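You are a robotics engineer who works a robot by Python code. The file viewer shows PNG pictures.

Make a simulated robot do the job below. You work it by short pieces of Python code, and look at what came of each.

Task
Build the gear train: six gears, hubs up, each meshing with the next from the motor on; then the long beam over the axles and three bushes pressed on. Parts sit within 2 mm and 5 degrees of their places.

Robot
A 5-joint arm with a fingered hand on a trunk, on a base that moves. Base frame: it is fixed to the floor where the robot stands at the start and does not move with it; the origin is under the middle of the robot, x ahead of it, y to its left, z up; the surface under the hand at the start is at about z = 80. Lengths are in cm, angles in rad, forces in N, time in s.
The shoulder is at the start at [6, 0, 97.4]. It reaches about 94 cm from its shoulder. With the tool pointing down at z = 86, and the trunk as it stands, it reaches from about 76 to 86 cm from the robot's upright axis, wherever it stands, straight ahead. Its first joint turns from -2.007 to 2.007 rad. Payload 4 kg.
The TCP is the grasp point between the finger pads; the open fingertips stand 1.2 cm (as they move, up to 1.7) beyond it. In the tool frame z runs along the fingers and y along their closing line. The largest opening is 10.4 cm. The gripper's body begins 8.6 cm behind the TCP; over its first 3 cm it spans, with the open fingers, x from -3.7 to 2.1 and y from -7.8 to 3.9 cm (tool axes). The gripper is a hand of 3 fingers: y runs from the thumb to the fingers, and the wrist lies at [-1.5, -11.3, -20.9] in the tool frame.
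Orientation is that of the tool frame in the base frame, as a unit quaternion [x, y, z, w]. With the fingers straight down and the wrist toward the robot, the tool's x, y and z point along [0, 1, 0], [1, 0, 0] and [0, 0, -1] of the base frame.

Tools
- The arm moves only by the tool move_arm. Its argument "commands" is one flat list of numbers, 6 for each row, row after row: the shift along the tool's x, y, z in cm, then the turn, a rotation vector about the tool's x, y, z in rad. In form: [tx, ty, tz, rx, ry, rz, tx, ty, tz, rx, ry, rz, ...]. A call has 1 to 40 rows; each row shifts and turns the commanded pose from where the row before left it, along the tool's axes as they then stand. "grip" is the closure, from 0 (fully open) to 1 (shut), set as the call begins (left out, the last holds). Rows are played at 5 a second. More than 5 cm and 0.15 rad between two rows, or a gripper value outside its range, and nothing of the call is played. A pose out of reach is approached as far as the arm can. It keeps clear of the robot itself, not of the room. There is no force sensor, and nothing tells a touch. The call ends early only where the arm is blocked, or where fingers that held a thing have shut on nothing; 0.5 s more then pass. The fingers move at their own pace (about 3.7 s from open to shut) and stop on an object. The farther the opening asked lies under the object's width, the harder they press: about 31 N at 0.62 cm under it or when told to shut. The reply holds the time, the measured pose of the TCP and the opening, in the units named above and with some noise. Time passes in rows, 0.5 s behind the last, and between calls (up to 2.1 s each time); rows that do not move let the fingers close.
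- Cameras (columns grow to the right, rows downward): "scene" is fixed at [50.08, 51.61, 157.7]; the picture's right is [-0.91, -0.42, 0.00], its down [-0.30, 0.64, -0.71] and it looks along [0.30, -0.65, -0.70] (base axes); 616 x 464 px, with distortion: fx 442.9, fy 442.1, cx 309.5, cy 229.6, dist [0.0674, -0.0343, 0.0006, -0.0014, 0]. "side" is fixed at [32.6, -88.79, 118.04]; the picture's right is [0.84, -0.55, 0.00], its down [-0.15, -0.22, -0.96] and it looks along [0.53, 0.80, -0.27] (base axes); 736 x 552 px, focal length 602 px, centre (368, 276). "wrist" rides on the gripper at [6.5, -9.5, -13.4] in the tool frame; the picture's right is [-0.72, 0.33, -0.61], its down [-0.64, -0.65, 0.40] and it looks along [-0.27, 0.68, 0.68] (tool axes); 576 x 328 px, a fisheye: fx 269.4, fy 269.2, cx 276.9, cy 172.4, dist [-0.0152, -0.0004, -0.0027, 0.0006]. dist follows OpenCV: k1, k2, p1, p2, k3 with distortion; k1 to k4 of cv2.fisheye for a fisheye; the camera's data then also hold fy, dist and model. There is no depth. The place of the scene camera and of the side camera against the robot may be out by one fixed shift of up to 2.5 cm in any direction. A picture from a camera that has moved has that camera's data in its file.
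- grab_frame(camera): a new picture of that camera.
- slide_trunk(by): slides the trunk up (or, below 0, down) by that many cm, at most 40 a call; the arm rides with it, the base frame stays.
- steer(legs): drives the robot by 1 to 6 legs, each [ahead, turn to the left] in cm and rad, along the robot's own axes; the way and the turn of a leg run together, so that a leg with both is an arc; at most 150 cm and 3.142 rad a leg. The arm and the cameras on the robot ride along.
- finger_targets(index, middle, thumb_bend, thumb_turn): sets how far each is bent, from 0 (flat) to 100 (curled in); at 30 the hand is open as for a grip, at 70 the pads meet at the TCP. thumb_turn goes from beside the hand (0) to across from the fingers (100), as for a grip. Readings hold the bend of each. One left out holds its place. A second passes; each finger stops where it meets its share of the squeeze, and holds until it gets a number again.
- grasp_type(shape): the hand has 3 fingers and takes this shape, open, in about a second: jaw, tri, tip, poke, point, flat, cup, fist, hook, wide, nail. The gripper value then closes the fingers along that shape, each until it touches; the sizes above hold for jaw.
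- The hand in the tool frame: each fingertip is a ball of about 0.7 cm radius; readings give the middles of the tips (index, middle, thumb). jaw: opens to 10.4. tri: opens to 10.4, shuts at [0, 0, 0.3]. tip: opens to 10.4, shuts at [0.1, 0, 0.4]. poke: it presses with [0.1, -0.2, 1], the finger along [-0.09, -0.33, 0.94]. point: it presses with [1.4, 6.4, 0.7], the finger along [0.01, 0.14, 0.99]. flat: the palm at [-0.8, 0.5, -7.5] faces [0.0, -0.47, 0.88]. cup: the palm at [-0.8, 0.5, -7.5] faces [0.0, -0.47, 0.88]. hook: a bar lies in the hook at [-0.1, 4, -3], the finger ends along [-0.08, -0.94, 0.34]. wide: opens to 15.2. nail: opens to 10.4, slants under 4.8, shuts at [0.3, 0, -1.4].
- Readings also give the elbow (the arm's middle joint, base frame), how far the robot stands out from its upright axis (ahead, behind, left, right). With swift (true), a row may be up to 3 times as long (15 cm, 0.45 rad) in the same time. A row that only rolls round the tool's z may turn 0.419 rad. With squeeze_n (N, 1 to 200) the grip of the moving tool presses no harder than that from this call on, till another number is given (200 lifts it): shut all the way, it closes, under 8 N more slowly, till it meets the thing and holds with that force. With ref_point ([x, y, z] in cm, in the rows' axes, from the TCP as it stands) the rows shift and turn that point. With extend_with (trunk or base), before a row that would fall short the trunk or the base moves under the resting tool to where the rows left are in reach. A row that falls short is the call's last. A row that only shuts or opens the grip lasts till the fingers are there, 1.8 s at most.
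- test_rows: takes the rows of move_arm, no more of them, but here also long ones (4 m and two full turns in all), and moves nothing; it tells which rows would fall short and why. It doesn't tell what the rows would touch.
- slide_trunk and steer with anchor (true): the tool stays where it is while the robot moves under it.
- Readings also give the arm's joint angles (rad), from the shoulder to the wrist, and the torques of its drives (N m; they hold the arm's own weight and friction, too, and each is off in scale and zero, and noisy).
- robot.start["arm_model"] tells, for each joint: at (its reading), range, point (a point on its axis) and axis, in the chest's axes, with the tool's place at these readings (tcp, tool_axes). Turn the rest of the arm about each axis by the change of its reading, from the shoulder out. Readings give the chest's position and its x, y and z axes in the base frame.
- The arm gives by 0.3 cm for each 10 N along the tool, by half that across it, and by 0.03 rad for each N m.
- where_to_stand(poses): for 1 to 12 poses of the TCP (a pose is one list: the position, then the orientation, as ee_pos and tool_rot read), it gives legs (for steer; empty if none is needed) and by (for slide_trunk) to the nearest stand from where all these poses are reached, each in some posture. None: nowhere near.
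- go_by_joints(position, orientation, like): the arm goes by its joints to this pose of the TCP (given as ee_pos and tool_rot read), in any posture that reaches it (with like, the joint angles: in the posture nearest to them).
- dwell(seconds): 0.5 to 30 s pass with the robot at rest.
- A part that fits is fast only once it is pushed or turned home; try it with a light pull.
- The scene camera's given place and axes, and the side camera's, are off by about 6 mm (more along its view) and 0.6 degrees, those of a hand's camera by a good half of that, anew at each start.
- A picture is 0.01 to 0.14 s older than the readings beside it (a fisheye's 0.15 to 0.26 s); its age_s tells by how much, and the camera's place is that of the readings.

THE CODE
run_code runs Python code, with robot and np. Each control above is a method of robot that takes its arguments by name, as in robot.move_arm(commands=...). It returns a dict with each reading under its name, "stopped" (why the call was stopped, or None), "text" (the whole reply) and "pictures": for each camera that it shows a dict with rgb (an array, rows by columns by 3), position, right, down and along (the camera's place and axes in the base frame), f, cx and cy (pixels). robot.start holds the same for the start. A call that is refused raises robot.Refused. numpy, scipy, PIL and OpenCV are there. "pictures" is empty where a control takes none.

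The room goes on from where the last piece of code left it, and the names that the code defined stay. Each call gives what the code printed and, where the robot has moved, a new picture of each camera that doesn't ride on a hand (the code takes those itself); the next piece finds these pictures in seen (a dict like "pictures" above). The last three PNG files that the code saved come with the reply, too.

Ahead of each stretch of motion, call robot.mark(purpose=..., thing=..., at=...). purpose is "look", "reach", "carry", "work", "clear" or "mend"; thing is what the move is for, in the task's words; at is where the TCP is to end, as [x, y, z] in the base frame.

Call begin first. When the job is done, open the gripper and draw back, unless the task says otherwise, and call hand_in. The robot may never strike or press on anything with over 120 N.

Request:
begin()

```text
The code runs in /workdir/runs/start0.
t: 0.0
ee_pos: [55.07, 1.89, 104.16]
tool_rot: [0.706, 0.708, 0.002, -0.002]
finger_gap: 10.38
shape: jaw
bend: [30.0, 30.0, 30.0, 97.0]
fingertips: [[0.57, 5.83, 0.29], [-1.12, 5.87, 0.32], [-0.03, -5.93, 0.08]]
joint angles: [-0.007, -0.035, 0.0, 1.89, 0.0, 0.641, 0.007]
joint torques: [-0.26, -8.99, -0.18, -7.73, 0.05, -0.73, 0.0]
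elbow: [8.56, -0.06, 131.64]
trunk travel left (down, up): [-48.7, 50.3]
robot x, y, heading: [-0.06, -0.05, 0.005]
stands out: [62.6, 28.6, 32.6, 32.6]
chest position: [0.01, 0.03, 97.42]
chest axes: [[1.0, 0.0, 0.0], [0.0, 1.0, -0.0001], [0.0, 0.0001, 1.0]]
at 0 s; pictures: scene, side
```

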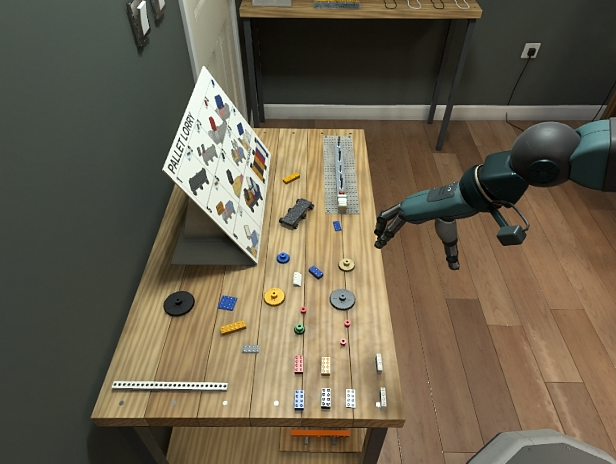

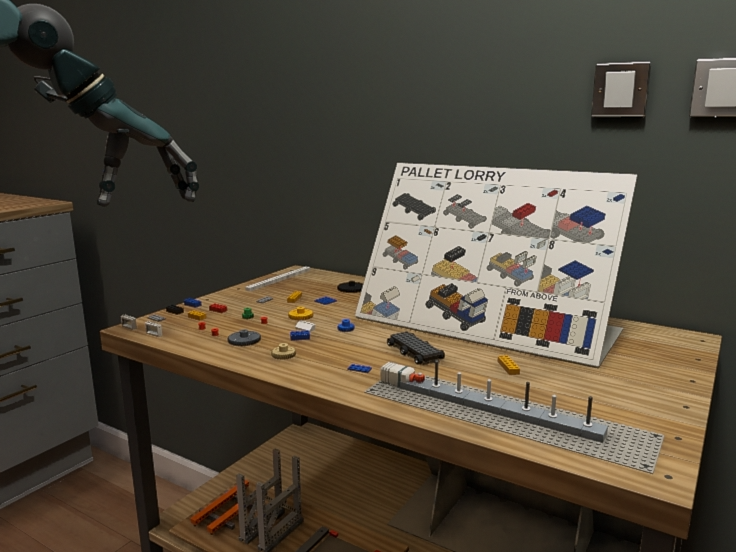

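```python
import cv2, json
from PIL import Image
s=robot.start
for k,v in s.items():
    if k=='pictures':
        for c,p in v.items():
            print(c,{kk:(vv if kk!='rgb' else vv.shape) for kk,vv in p.items()})
    else: print(k,':',v)
def save(a,n): Image.fromarray(a).save(n)
def crop(p,x0,y0,x1,y1,k,n):
    a=p['rgb'] if isinstance(p,dict) else p
    b=cv2.resize(a[y0:y1,x0:x1],None,fx=k,fy=k,interpolation=cv2.INTER_CUBIC); save(b,n); return b
w=robot.grab_frame(camera='wrist')
print(w.keys())
print({kk:(vv if kk!='rgb' else vv.shape) for kk,vv in w['pictures']['wrist'].items()})
crop(w['pictures']['wrist'],0,0,576,328,2,'w.png')
crop(s['pictures']['scene'],90,110,420,430,4,'a.png')
crop(s['pictures']['side'],100,250,700,490,3,'b.png')
```

```text
stopped : None
text : t: 0.0
ee_pos: [55.07, 1.89, 104.16]
tool_rot: [0.706, 0.708, 0.002, -0.002]
finger_gap: 10.38
shape: jaw
bend: [30.0, 30.0, 30.0, 97.0]
fingertips: [[0.57, 5.83, 0.29], [-1.12, 5.87, 0.32], [-0.03, -5.93, 0.08]]
joint angles: [-0.007, -0.035, 0.0, 1.89, 0.0, 0.641, 0.007]
joint torques: [-0.26, -8.99, -0.18, -7.73, 0.05, -0.73, 0.0]
elbow: [8.56, -0.06, 131.64]
trunk travel left (down, up): [-48.7, 50.3]
robot x, y, heading: [-0.06, -0.05, 0.005]
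stands out: [62.6, 28.6, 32.6, 32.6]
chest position: [0.01, 0.03, 97.42]
chest axes: [[1.0, 0.0, 0.0], [0.0, 1.0, -0.0001], [0.0, 0.0001, 1.0]]
t : 0.0
ee_pos : [55.07, 1.89, 104.16]
tool_rot : [0.706, 0.708, 0.002, -0.002]
finger_gap : 10.38
shape : jaw
bend : [30.0, 30.0, 30.0, 97.0]
fingertips : [[0.57, 5.83, 0.29], [-1.12, 5.87, 0.32], [-0.03, -5.93, 0.08]]
joint angles : [-0.007, -0.035, 0.0, 1.89, 0.0, 0.641, 0.007]
joint torques : [-0.26, -8.99, -0.18, -7.73, 0.05, -0.73, 0.0]
elbow : [8.56, -0.06, 131.64]
trunk travel left (down, up) : [-48.7, 50.3]
robot x, y, heading : [-0.06, -0.05, 0.005]
stands out : [62.6, 28.6, 32.6, 32.6]
chest position : [0.01, 0.03, 97.42]
chest axes : [[1.0, 0.0, 0.0], [0.0, 1.0, -0.0001], [0.0, 0.0001, 1.0]]
scene {'position': array([ 50.08,  51.61, 157.7 ]), 'right': array([-0.9065, -0.4221,  0.    ]), 'down': array([-0.2966,  0.6371, -0.7114]), 'along': array([ 0.3003, -0.645 , -0.7027]), 'f': 442.9, 'cx': 309.5, 'cy': 229.6, 'fy': 442.1, 'dist': array([ 0.0674, -0.0343,  0.0006, -0.0014,  0.    ]), 'model': 'radial', 'age_s': 0.032, 'rgb': (464, 616, 3)}
wrist {'position': array([ 45.44,   8.45, 117.58]), 'right': array([ 0.3277, -0.7206,  0.6111]), 'down': array([-0.6513, -0.6408, -0.4064]), 'along': array([ 0.6844, -0.2649, -0.6793]), 'f': 269.4, 'cx': 276.9, 'cy': 172.4, 'fy': 269.2, 'dist': array([-0.0152, -0.0004, -0.0027,  0.0006]), 'model': 'fisheye', 'age_s': 0.22, 'rgb': (328, 576, 3)}
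side {'position': array([ 32.6 , -88.79, 118.04]), 'right': array([ 0.8355, -0.5495,  0.    ]), 'down': array([-0.1473, -0.2239, -0.9634]), 'along': array([ 0.5294,  0.8049, -0.268 ]), 'f': 602.5, 'cx': 368.0, 'cy': 276.0, 'age_s': 0.038, 'rgb': (552, 736, 3)}
arm_model : {'at': [-0.00768, -0.03456, 0.0, 1.89054, 0.0, 0.63984, 0.00628], 'range': [[-1.95477, 1.95477], [-0.31416, 2.70526], [0.0, 0.0], [0.03491, 2.56563], [0.0, 0.0], [-2.00713, 2.00713], [-3.00197, 3.00197]], 'point': [[6.0, -0.01, -9.99], [6.0, -0.01, 0.01], [5.65, -0.01, 10.18], [8.56, 0.01, 34.05], [20.5, 0.1, 34.45], [43.64, 0.28, 27.66], [47.86, 0.31, 22.07]], 'axis': [[0.0, 0.0001, -1.0], [-0.0076, 1.0, 0.0001], [0.0, 0.0, 0.0], [-0.0076, 1.0, 0.0001], [0.0, 0.0, 0.0], [-0.0076, 1.0, 0.0001], [0.6018, 0.0046, -0.7987]], 'slides': [False, False, False, False, False, False, False], 'tcp': [54.98, 1.9, 6.75], 'tool_axes': [[-0.0026, 1.0, 0.0038], [1.0, 0.0026, 0.0], [-0.0001, 0.0038, -1.0]]}
dict_keys(['stopped', 'text', 'taken', 'pictures'])
{'position': array([ 45.44,   8.45, 117.58]), 'right': array([ 0.3277, -0.7206,  0.6111]), 'down': array([-0.6513, -0.6408, -0.4064]), 'along': array([ 0.6844, -0.2649, -0.6793]), 'f': 269.4, 'cx': 276.9, 'cy': 172.4, 'fy': 269.2, 'dist': array([-0.0152, -0.0004, -0.0027,  0.0006]), 'model': 'fisheye', 'age_s': 0.22, 'rgb': (328, 576, 3)}
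at 0 s; pictures: w.png, a.png, b.png
```

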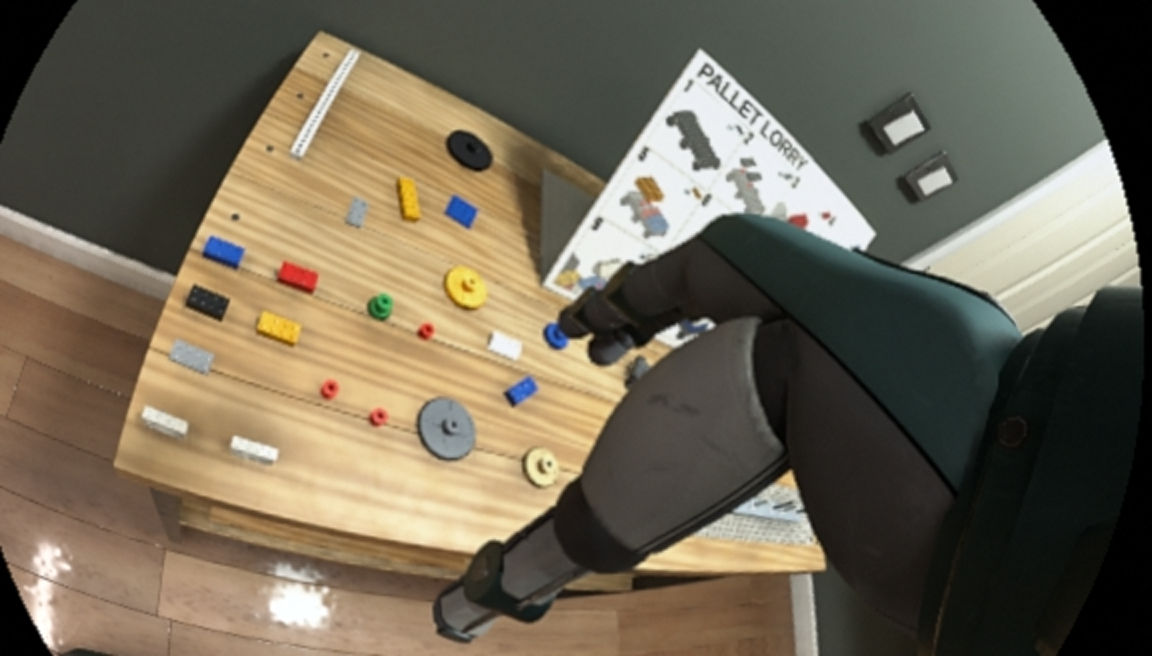

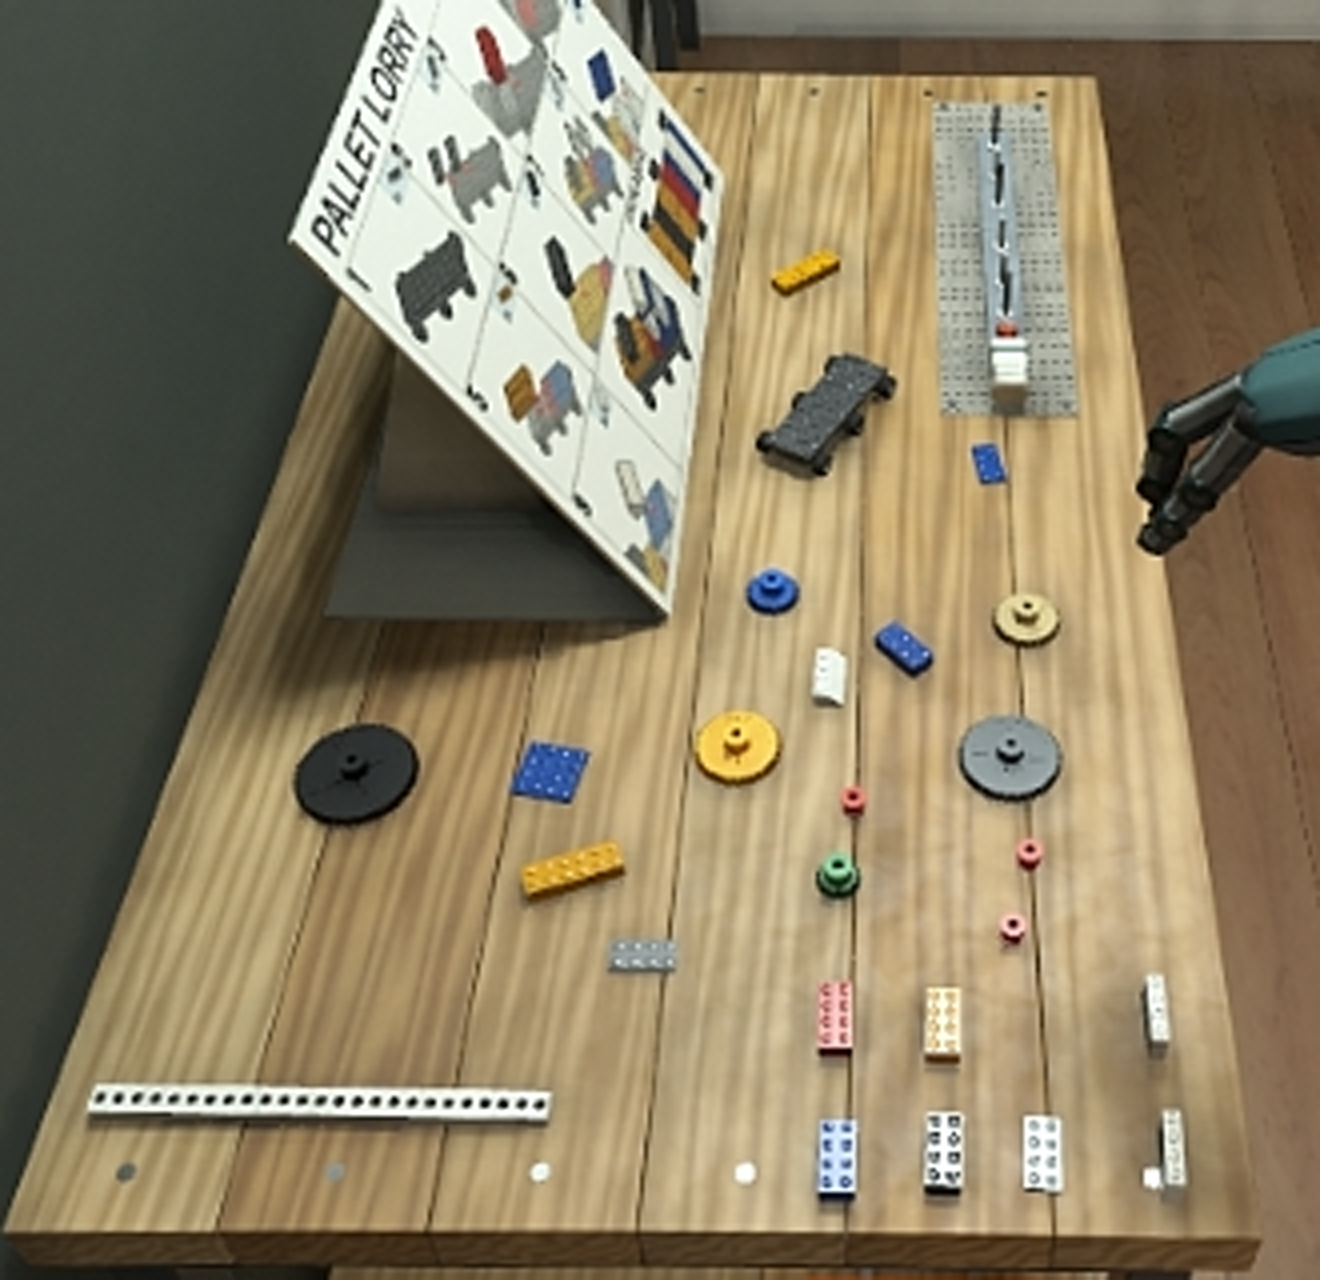

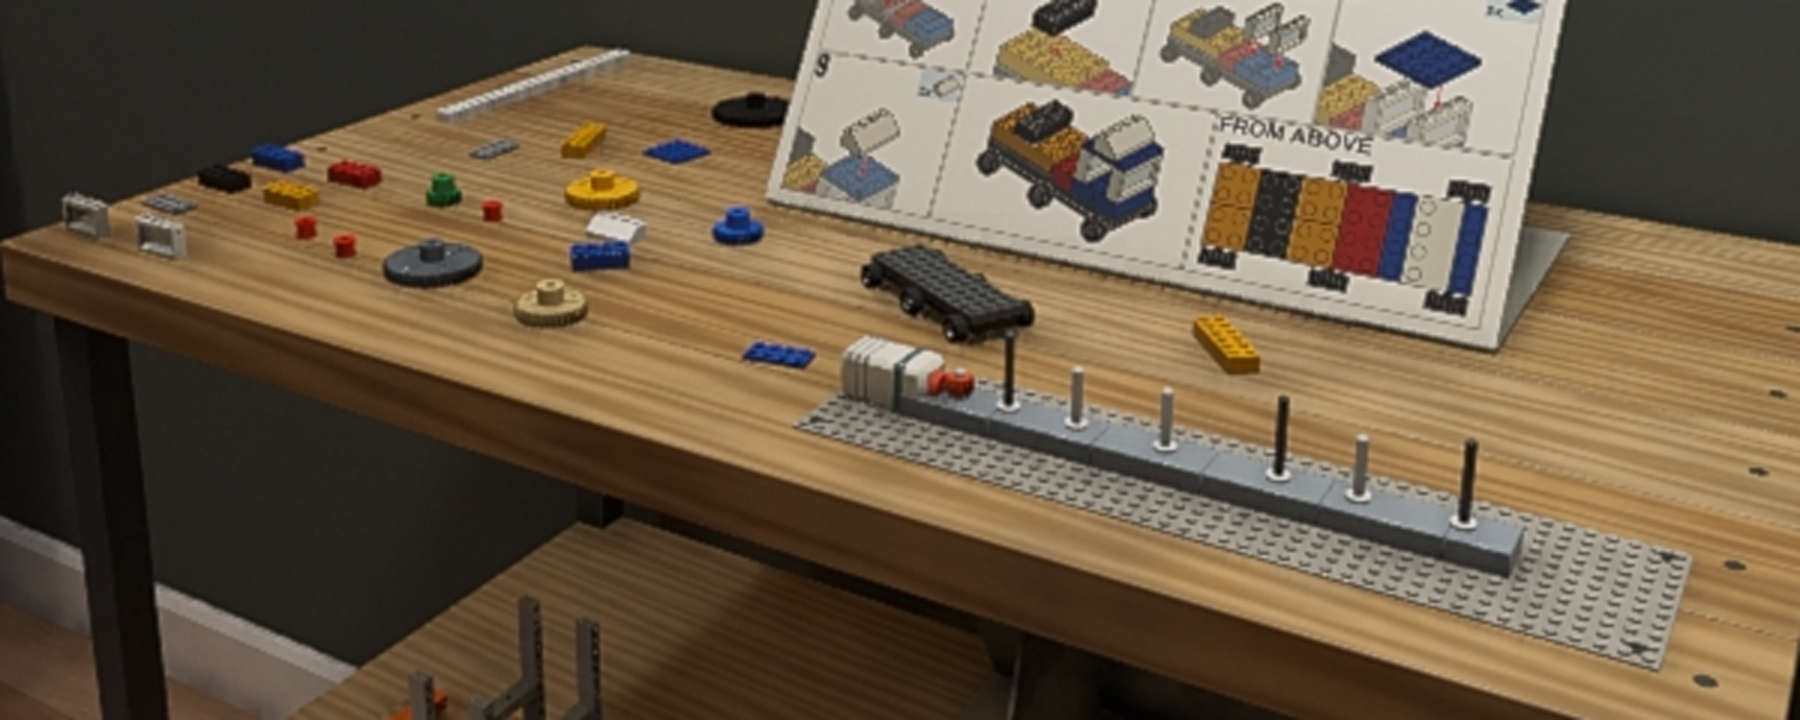

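```python
from scipy.spatial.transform import Rotation as Rot
from scipy.optimize import least_squares
np.set_printoptions(precision=3,suppress=True,linewidth=160)
def camR(p): 
    R=np.array([p['right'],p['down'],p['along']],float).T
    u,_,vt=np.linalg.svd(R); return u@vt
def Kmat(p): return np.array([[p['f'],0,p['cx']],[0,p.get('fy',p['f']),p['cy']],[0,0,1.]])
def proj(p,X):
    X=np.atleast_2d(np.array(X,float)); c=(X-p['position'])@camR(p)
    m=p.get('model')
    if m=='fisheye':
        r=np.hypot(c[:,0],c[:,1]); th=np.arctan2(r,c[:,2]); k=p['dist']
        td=th*(1+k[0]*th**2+k[1]*th**4+k[2]*th**6+k[3]*th**8); x=c[:,0]/np.maximum(r,1e-9)*td; y=c[:,1]/np.maximum(r,1e-9)*td
    else:
        x=c[:,0]/c[:,2]; y=c[:,1]/c[:,2]
        if m=='radial':
            k1,k2,p1,p2,k3=p['dist']; r2=x*x+y*y; g=1+k1*r2+k2*r2*r2+k3*r2**3
            x,y=x*g+2*p1*x*y+p2*(r2+2*x*x), y*g+p1*(r2+2*y*y)+2*p2*x*y
    return np.c_[p['f']*x+p['cx'],p.get('fy',p['f'])*y+p['cy']]
def ray(p,uv):
    uv=np.atleast_2d(np.array(uv,float)); m=p.get('model')
    x=(uv[:,0]-p['cx'])/p['f']; y=(uv[:,1]-p['cy'])/p.get('fy',p['f'])
    if m=='fisheye':
        td=np.hypot(x,y); th=td.copy(); k=p['dist']
        for _ in range(20): th=td/(1+k[0]*th**2+k[1]*th**4+k[2]*th**6+k[3]*th**8)
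        d=np.c_[x/np.maximum(td,1e-9)*np.sin(th),y/np.maximum(td,1e-9)*np.sin(th),np.cos(th)]
    else:
        if m=='radial':
            n=cv2.undistortPoints(uv.reshape(-1,1,2),Kmat(p),np.array(p['dist'])).reshape(-1,2); x,y=n[:,0],n[:,1]
        d=np.c_[x,y,np.ones_like(x)]; d/=np.linalg.norm(d,axis=1)[:,None]
    return d@camR(p).T
def onz(p,uv,z):
    d=ray(p,uv); t=(z-p['position'][2])/d[:,2]; return p['position']+d*t[:,None]
def tri(obs):
    A=np.zeros((3,3));b=np.zeros(3)
    for p,uv in obs:
        d=ray(p,uv)[0]; M=np.eye(3)-np.outer(d,d); A+=M; b+=M@p['position']
    X=np.linalg.solve(A,b); return X,[ (proj(p,X)[0]-uv).round(1) for p,uv in obs]
def grab(c,n=1):
    acc=0;ps=[]
    for i in range(n):
        p=robot.grab_frame(camera=c)['pictures'][c]; acc=acc+p['rgb'].astype(np.float32); ps.append(p)
    p=dict(p); p['f32']=acc/n; p['rgb']=np.clip(acc/n+.5,0,255).astype(np.uint8)
    for k in ['position','right','down','along']: p[k]=np.mean([q[k] for q in ps],0)
    p['sd']=np.std([q['position'] for q in ps],0)
    return p
import time
t0=time.time()
S0=grab('scene',8);D0=grab('side',8);W0=grab('wrist',8)
print(time.time()-t0, W0['sd'], robot.grab_frame(camera='wrist')['text'])
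crop(D0,350,340,680,480,5,'a.png')
crop(S0,310,125,370,240,10,'b.png')
crop(S0,150,240,370,360,7,'c.png')
```

```text
9.906684398651123 [0. 0. 0.] taken
at 0 s; pictures: a.png, b.png, c.png
```

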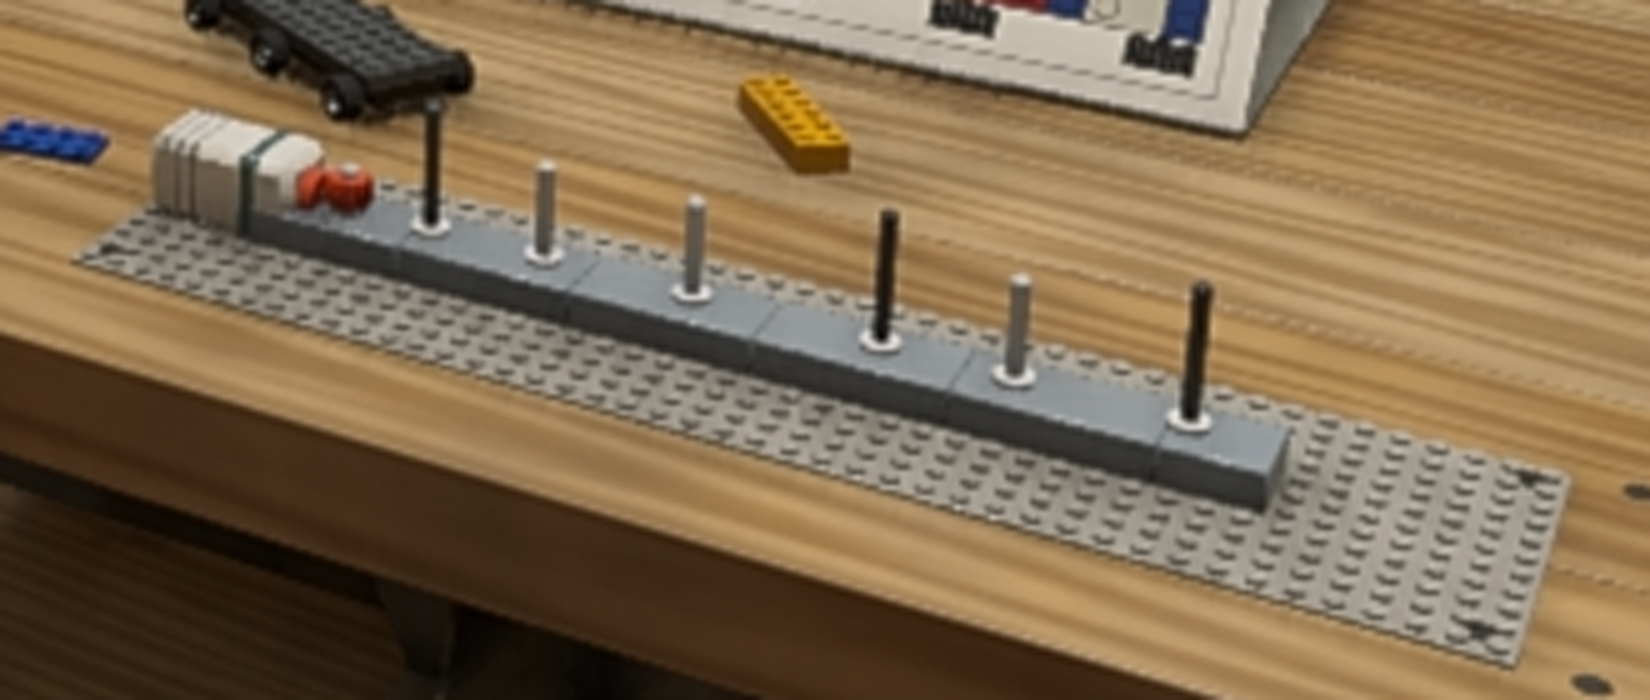

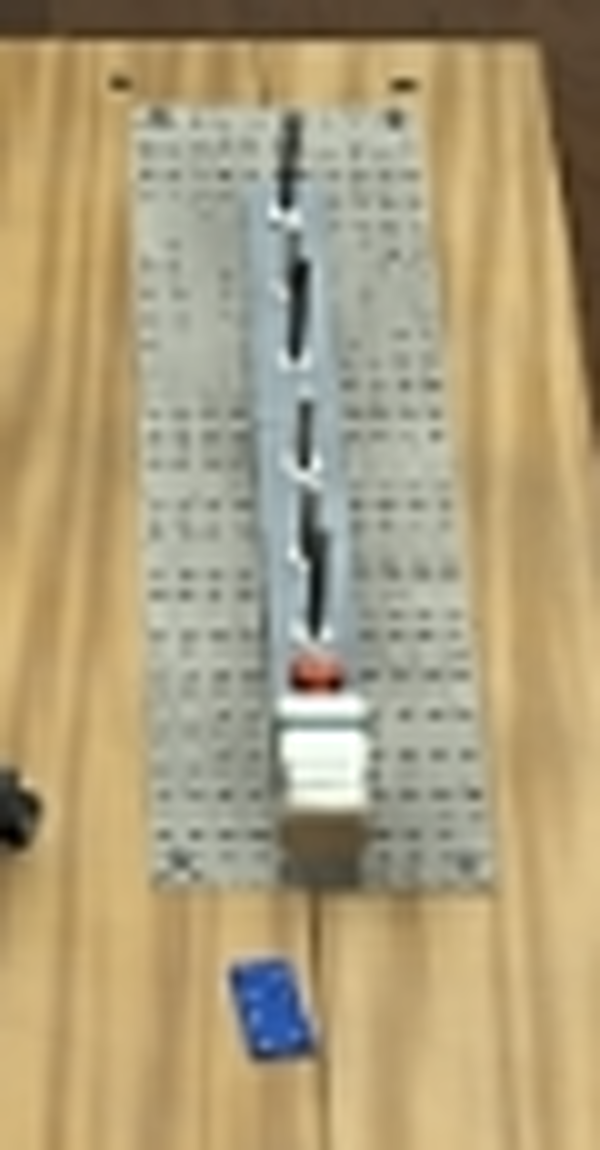

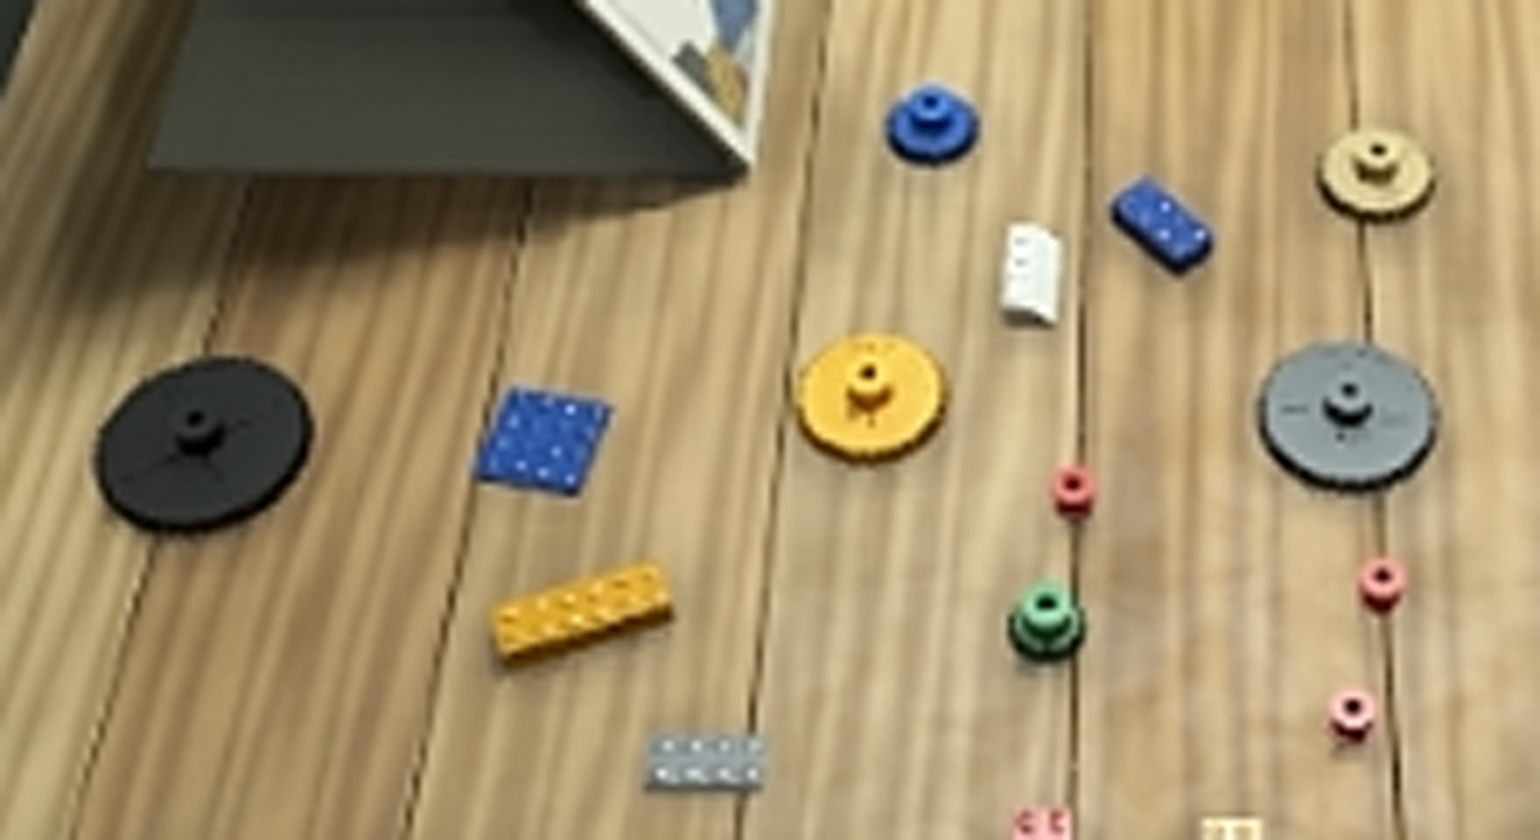

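```python
crop(D0,100,255,400,375,6,'a.png')
crop(W0,50,10,310,260,6,'b.png')
crop(S0,90,335,410,430,6,'c.png')
```

```text
at 0 s; pictures: a.png, b.png, c.png
```

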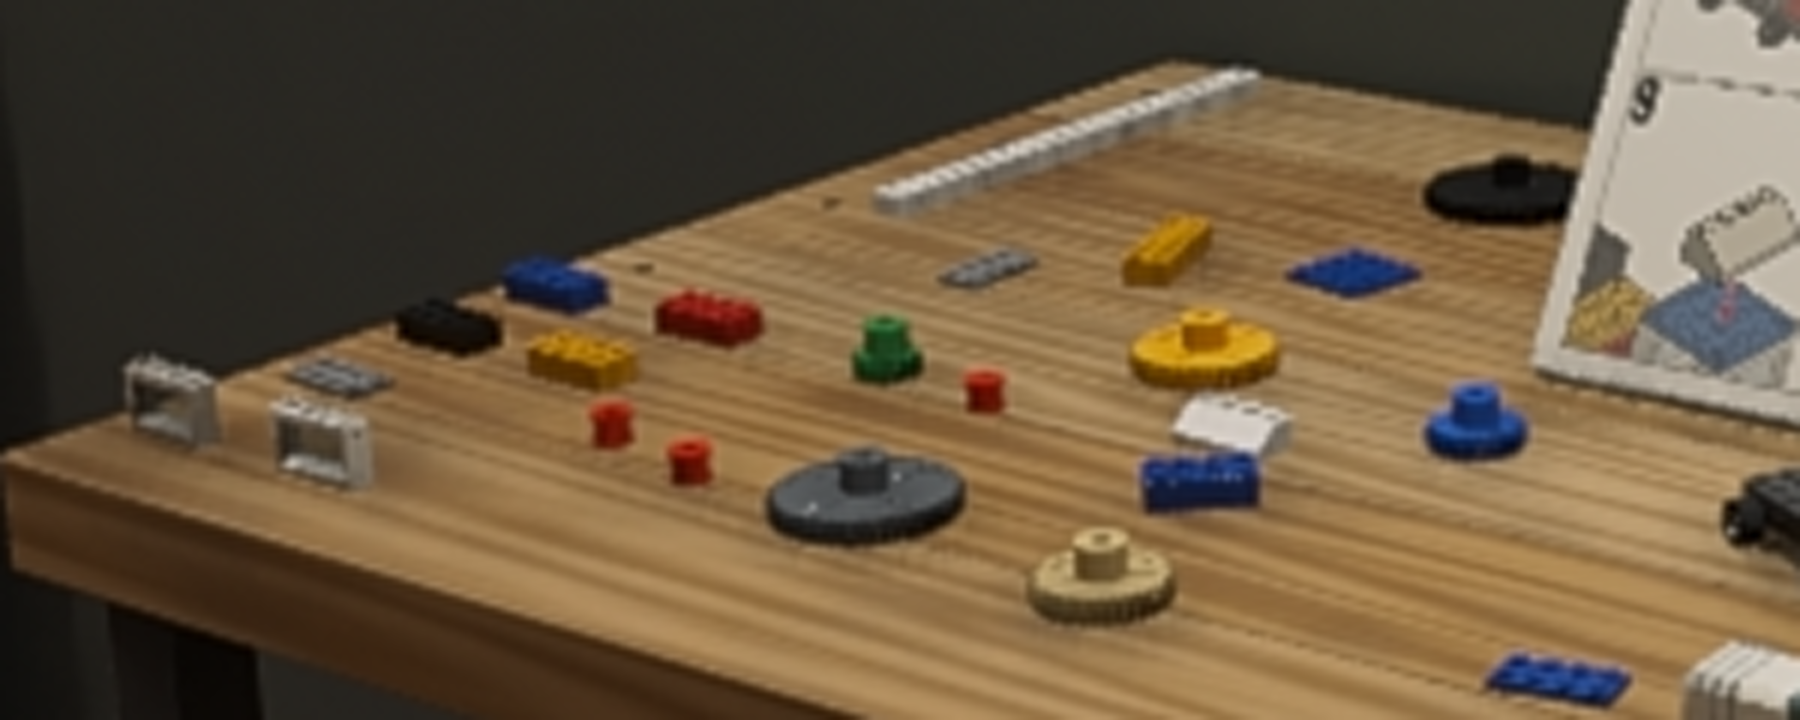

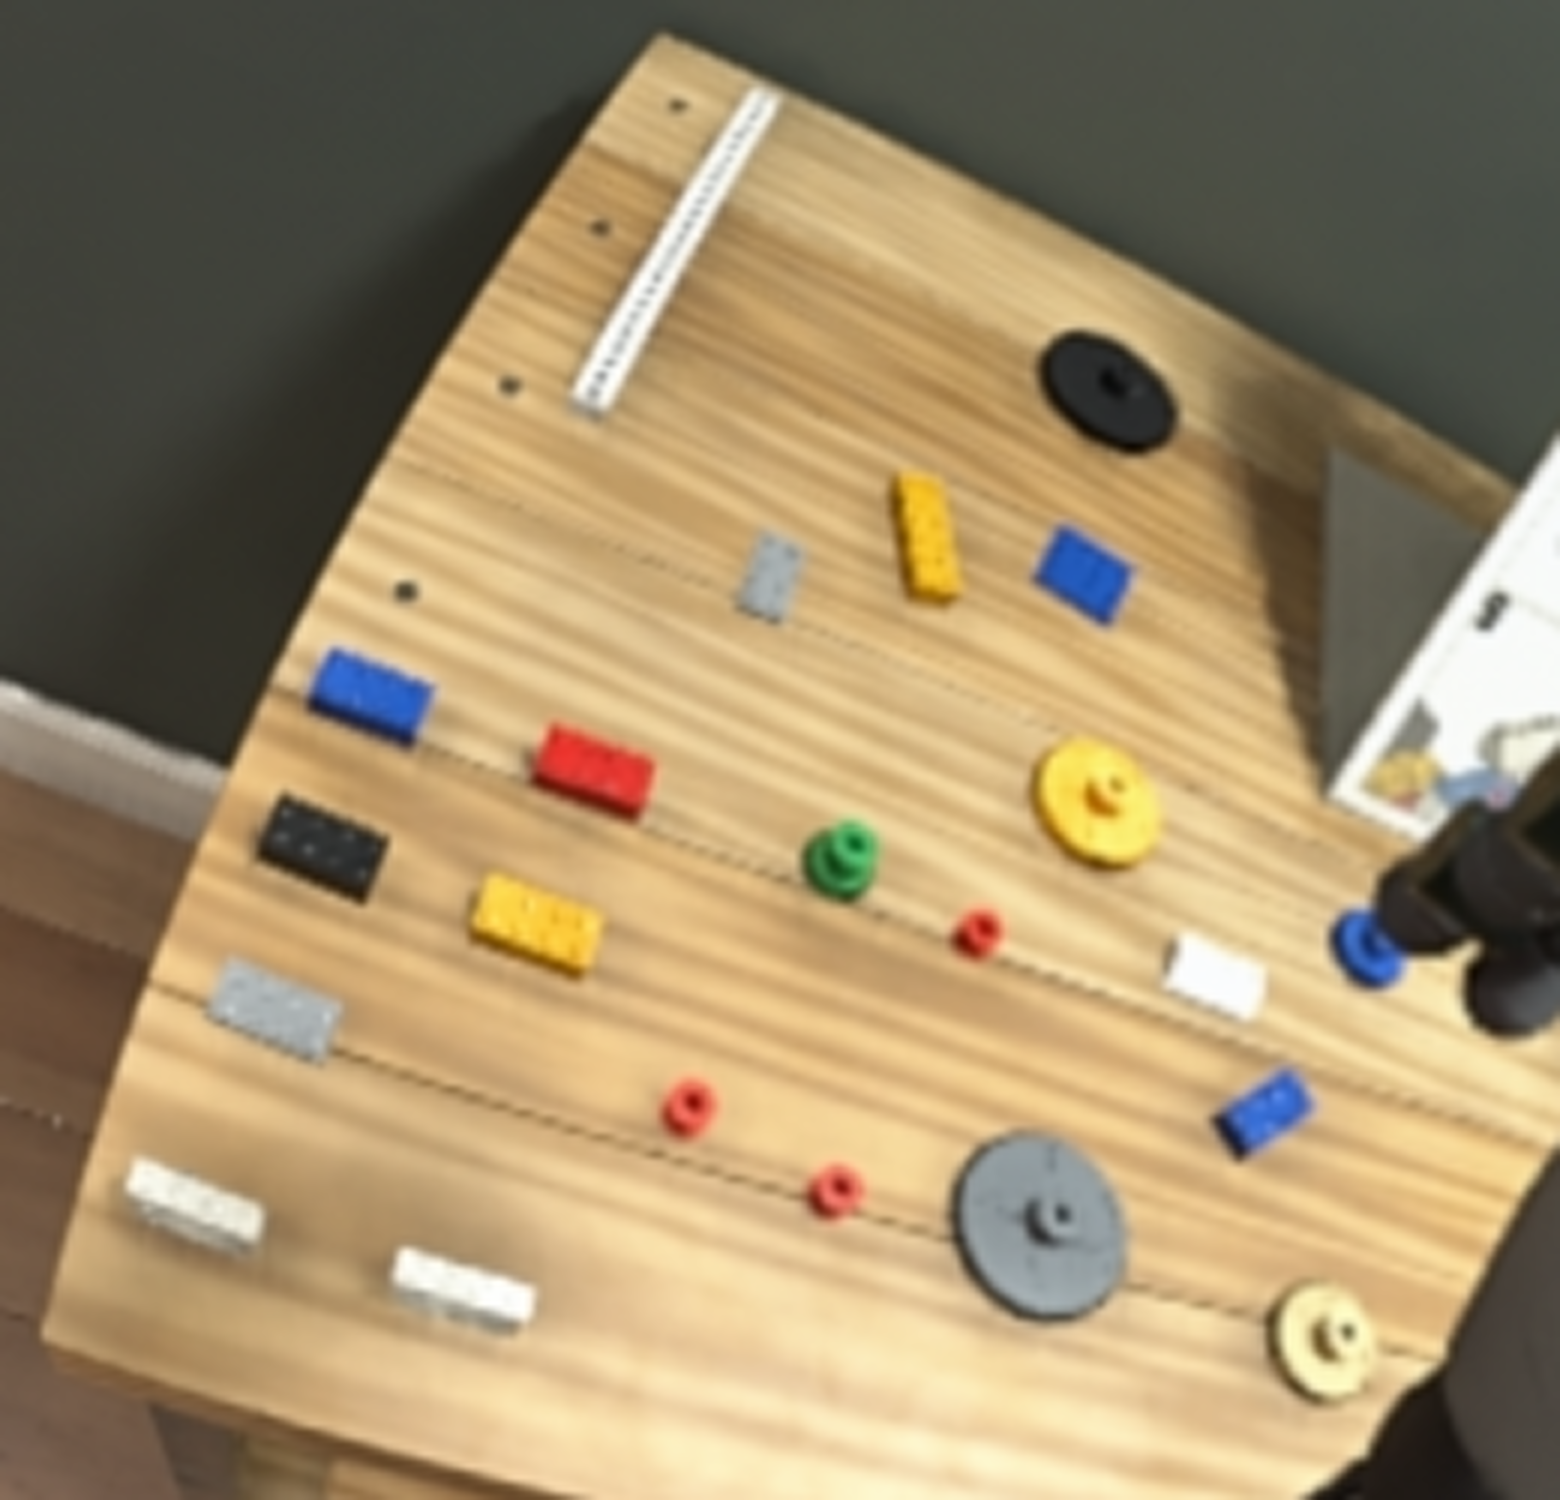

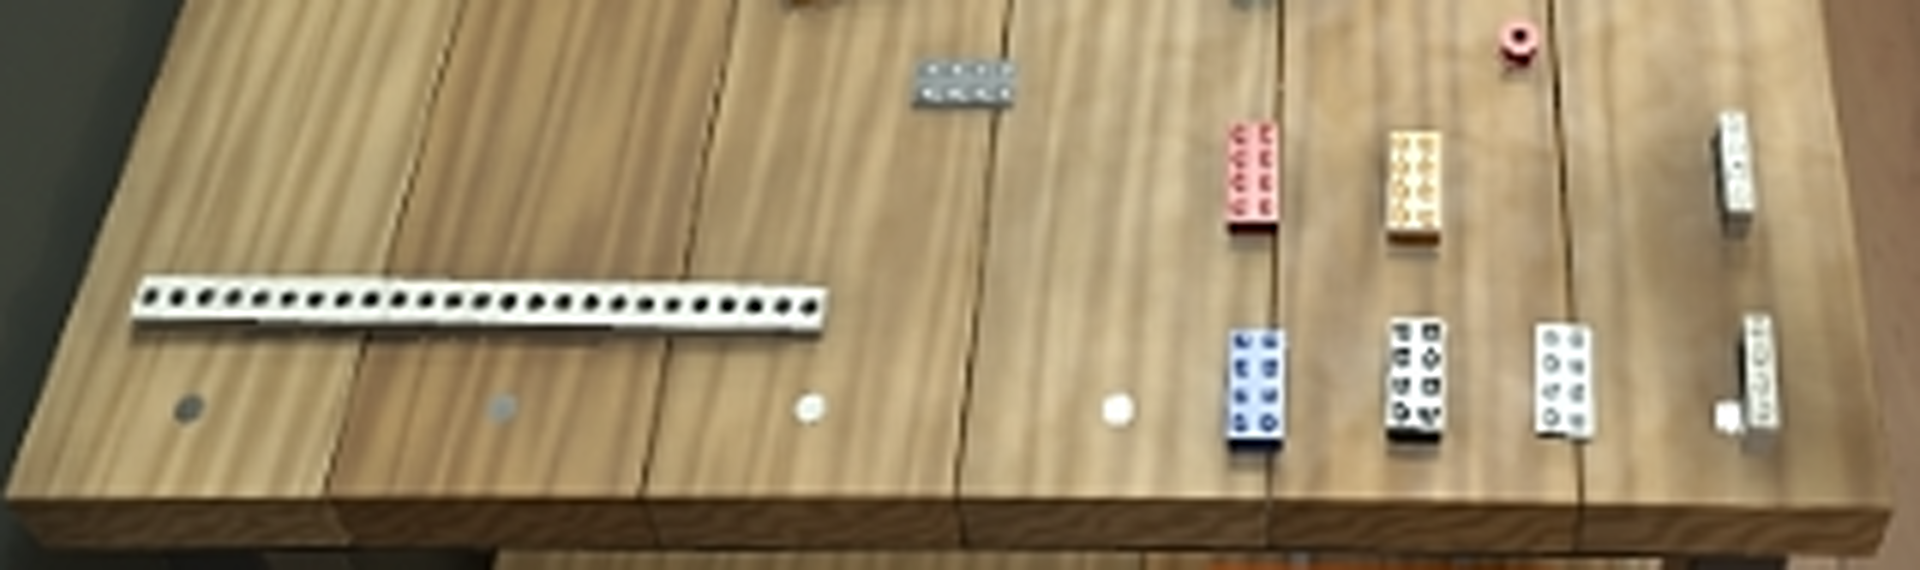

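```python
def px(x0,y0,k): return lambda X,Y: np.array([x0+(X+.5)/k-.5,y0+(Y+.5)/k-.5])
s1=px(150,240,7); s2=px(90,335,6); s3=px(310,125,10); d1=px(100,255,6); d2=px(350,340,5); w1=px(50,10,6)
OB={
'blue':dict(S=s1(931,101),D=d1(1476,390)),
'tan':dict(S=s1(1378,150),D=d1(1101,539),W=w1(1347,1332)),
'black':dict(S=s1(195,418),D=d1(1511,160)),
'yellow':dict(S=s1(868,372),D=d1(1205,316),W=w1(1116,785)),
'grey':dict(S=s1(1349,390),D=d1(863,455),W=w1(1061,1213)),
'green':dict(S=s1(1046,602),D=d1(885,321),W=w1(854,843)),
'b1':dict(S=s1(1073,484),D=d1(985,376),W=w1(983,927)),
'b2':dict(S=s1(1383,575),D=d1(689,446),W=w1(841,1187)),
'b3':dict(S=s1(1353,706),D=d1(611,408),W=w1(693,1102)),
'n3':dict(S=s2(810,408),D=d1(830,203),W=w1(510,385)),
'n4':dict(S=s2(1117,409),D=d1(643,267),W=w1(405,591)),
'n2':dict(S=s2(501,408),W=w1(599,228)),
'n1':dict(S=s2(188,408),W=w1(678,105)),
'cFL':dict(S=s2(1892,508),D=d1(2,455),W=w1(42,1335)),
'cBL':dict(S=s2(4,498),D=d1(1172,58),W=w1(662,30)),
'h0':dict(S=s2(809,306),W=w1(594,397)),
'h24':dict(S=s2(150,296),W=w1(762,102)),
'pl1':dict(S=s3(467,862),D=d2(108,250)),
'pl3':dict(S=s3(394,119),D=d2(1478,632)),
'pl4':dict(S=s3(159,117),D=d2(1528,478)),
'a6t':dict(S=s3(292,115),D=d2(1203,286)),
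'a4t':dict(S=s3(301,260),D=d2(889,212)),
'a1t':dict(S=s3(317,530),D=d2(433,104)),
'a6b':dict(S=s3(287,213),D=d2(1190,419)),
'a4b':dict(S=s3(295,360),D=d2(881,339)),
'a1b':dict(S=s3(314,634),D=d2(431,223)),
}
CM=dict(S=S0,D=D0,W=W0)
for k,o in OB.items():
    if 'D' in o: print(k,'SD',*tri([(CM[c],o[c]) for c in 'SD']))
    if 'W' in o: print(k,'   SW',*tri([(CM[c],o[c]) for c in 'SW']))
```

```text
blue SD [83.104 -6.074 83.834] [array([1.9, 2.4]), array([ 3.3, -2.5])]
tan SD [ 69.411 -10.36   83.72 ] [array([2.2, 2.2]), array([ 3.9, -2.3])]
tan    SW [69.547 -9.799 83.711] [array([0.7, 3.8]), array([ 4.9, -0.9])]
black SD [96.64  13.83  83.763] [array([2.2, 3. ]), array([ 2.8, -2.3])]
yellow SD [79.82   4.175 83.754] [array([2.2, 2.6]), array([ 3.3, -2.2])]
yellow    SW [80.056  4.322 83.307] [array([1. , 4.1]), array([ 4.6, -1.1])]
grey SD [66.718 -1.339 83.676] [array([2.6, 2.3]), array([ 4., -2.])]
grey    SW [66.78  -0.8   83.924] [array([1.4, 3.4]), array([ 4.7, -1.5])]
green SD [71.6    8.975 83.706] [array([2.6, 2.6]), array([ 3.6, -1.9])]
green    SW [71.751  9.153 83.536] [array([1.6, 3.5]), array([ 4.4, -1.5])]
b1 SD [72.868  4.675 82.988] [array([2.4, 2.5]), array([ 3.5, -1.9])]
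b1    SW [72.978  4.95  82.873] [array([1.4, 3.6]), array([ 4.5, -1.4])]
b2 SD [63.618  3.677 82.961] [array([2.8, 2.3]), array([ 4. , -1.7])]
b2    SW [63.68   4.185 83.421] [array([1.7, 2.9]), array([ 4. , -1.7])]
b3 SD [62.828  7.889 82.944] [array([2.9, 2.4]), array([ 3.9, -1.6])]
b3    SW [62.939  8.247 83.309] [array([1.8, 2.7]), array([ 3.6, -1.8])]
n3 SD [76.976 27.155 81.965] [array([3. , 3.2]), array([ 3.2, -1.7])]
n3    SW [77.365 27.092 81.381] [array([1.7, 3.4]), array([ 3.2, -1.2])]
n4 SD [69.006 23.462 81.935] [array([3. , 2.8]), array([ 3.4, -1.4])]
n4    SW [69.265 23.429 81.593] [array([1.9, 2.9]), array([ 3.1, -1.4])]
n2    SW [85.461 30.788 81.205] [array([1.6, 4. ]), array([ 3.4, -1.1])]
n1    SW [93.644 34.474 81.119] [array([1.4, 4.4]), array([ 3.2, -1. ])]
cFL SD [48.039 16.494 81.721] [array([3.7, 2.3]), array([ 4.2, -0.8])]
cFL    SW [48.522 16.658 82.216] [array([1. , 0.7]), array([ 1., -1.])]
cBL SD [95.85  38.48  82.154] [array([2.6, 3.3]), array([ 2.3, -1.7])]
cBL    SW [96.532 38.502 81.186] [array([1.3, 4.1]), array([ 2.8, -0.8])]
h0    SW [78.809 24.786 81.983] [array([1.7, 3.7]), array([ 3.5, -1.3])]
h24    SW [96.61  32.538 81.694] [array([1.4, 4.8]), array([ 3.5, -1. ])]
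pl1 SD [ 73.718 -28.097  82.388] [array([1.8, 2.1]), array([ 4.3, -3.1])]
pl3 SD [ 87.789 -58.571  82.419] [array([1., 2.]), array([ 4.6, -4.5])]
pl4 SD [ 94.321 -55.583  82.469] [array([0.9, 2. ]), array([ 4. , -4.1])]
a6t SD [ 88.235 -50.853  86.973] [array([0.9, 2. ]), array([ 3.9, -4. ])]
a4t SD [ 85.231 -44.289  86.981] [array([1.1, 2.1]), array([ 3.9, -3.9])]
a1t SD [ 80.257 -33.374  86.983] [array([1.5, 2.3]), array([ 4. , -3.5])]
a6b SD [ 88.225 -50.91   83.635] [array([1., 2.]), array([ 3.9, -3.9])]
a4b SD [ 85.244 -44.337  83.624] [array([1.1, 2. ]), array([ 3.9, -3.7])]
a1b SD [ 80.209 -33.45   83.597] [array([1.4, 2. ]), array([ 3.7, -3.1])]
at 0 s; pictures: none, as the robot has not moved
```

```python
O=np.array([48.2,16.5]);ang=np.radians(24.65);U=np.array([np.cos(ang),np.sin(ang)]);Wd=np.array([np.sin(ang),-np.cos(ang)])
def uw(X): X=np.atleast_2d(X); return np.c_[(X[:,:2]-O)@U,(X[:,:2]-O)@Wd]
print('axles',uw(onz(D0,[d2(351,203),d2(431,223),d2(545,254),d2(692,291),d2(881,339),d2(1014,375),d2(1190,419)],84.05)))
crop(D0,0,180,300,552,4,'a.png')
crop(W0,0,0,576,328,3,'b.png')
crop(S0,0,0,616,464,2.5,'c.png')
am=robot.start['arm_model']
def fk(q,chest=np.array([0,0,97.42]),head=0.):
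    R=np.eye(3);t=np.zeros(3)
    for i in range(7):
        a=np.array(am['axis'][i],float)
        if not a.any(): continue
        a/=np.linalg.norm(a); p=np.array(am['point'][i]); Ri=Rot.from_rotvec(a*(q[i]-am['at'][i])).as_matrix()
        t=t+R@(p-Ri@p); R=R@Ri
    Rz=Rot.from_euler('z',head).as_matrix()
    return chest+Rz@(R@np.array(am['tcp'])+t), Rz@R@np.array(am['tool_axes']).T
tot=am['at'][1]+am['at'][3]+am['at'][5]
P=[]
for q1 in np.linspace(-.31,2.7,150):
    for q3 in np.linspace(.035,2.565,150):
        q5=tot-q1-q3
        if abs(q5)<2: 
            p,_=fk([0,q1,0,q3,0,q5,0],np.zeros(3)); P.append([p[0],p[2],q1,q3,q5])
P=np.array(P)
for z in range(-40,40,5):
    m=abs(P[:,1]-z)<.5; print(z,P[m][P[m,0].argmin()],P[m][P[m,0].argmax()])
```

```text
axles [[ 6.282 56.867]
 [ 6.317 59.143]
 [ 6.237 62.333]
 [ 6.287 66.187]
 [ 6.327 70.868]
 [ 6.249 74.015]
 [ 6.317 77.922]]
-40 [ 35.922 -40.407   1.043   2.565  -1.113] [ 84.597 -39.516   1.71    0.256   0.53 ]
-35 [ 40.06  -35.378   0.801   2.565  -0.87 ] [ 85.749 -34.618   1.629   0.273   0.594]
-30 [ 42.691 -30.016   0.579   2.565  -0.648] [ 86.573 -29.646   1.609   0.171   0.716]
-25 [ 43.92  -25.283   0.397   2.565  -0.466] [ 87.033 -24.634   1.528   0.188   0.78 ]
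-20 [ 44.258 -19.862   0.195   2.565  -0.264] [ 87.135 -20.208   1.448   0.222   0.827]
-15 [ 43.625 -15.012   0.013   2.565  -0.082] [ 86.919 -15.378   1.387   0.205   0.904]
-10 [41.909 -9.859 -0.189  2.565  0.12 ] [ 86.34  -10.378   1.306   0.222   0.968]
-5 [41.348 -5.425 -0.31   2.514  0.292] [85.397 -5.434  1.225  0.239  1.032]
0 [43.942  0.037 -0.31   2.344  0.462] [84.033 -0.375  1.185  0.171  1.14 ]
5 [45.328  4.675 -0.31   2.208  0.597] [82.323  4.569  1.084  0.222  1.19 ]
10 [46.122 10.06  -0.31   2.056  0.75 ] [80.137  9.549  1.023  0.188  1.285]
15 [46.131 14.901 -0.31   1.92   0.886] [77.474 14.518  0.942  0.188  1.366]
20 [45.358 20.289 -0.31   1.767  1.039] [74.181 19.576  0.821  0.256  1.419]
25 [43.774 25.498 -0.31   1.614  1.192] [70.196 24.634  0.72   0.273  1.503]
30 [41.415 30.404 -0.31   1.461  1.345] [65.495 29.612  0.639  0.239  1.618]
35 [37.954 35.363 -0.31   1.292  1.514] [59.679 34.583  0.538  0.222  1.736]
at 0 s; pictures: a.png, b.png, c.png
```

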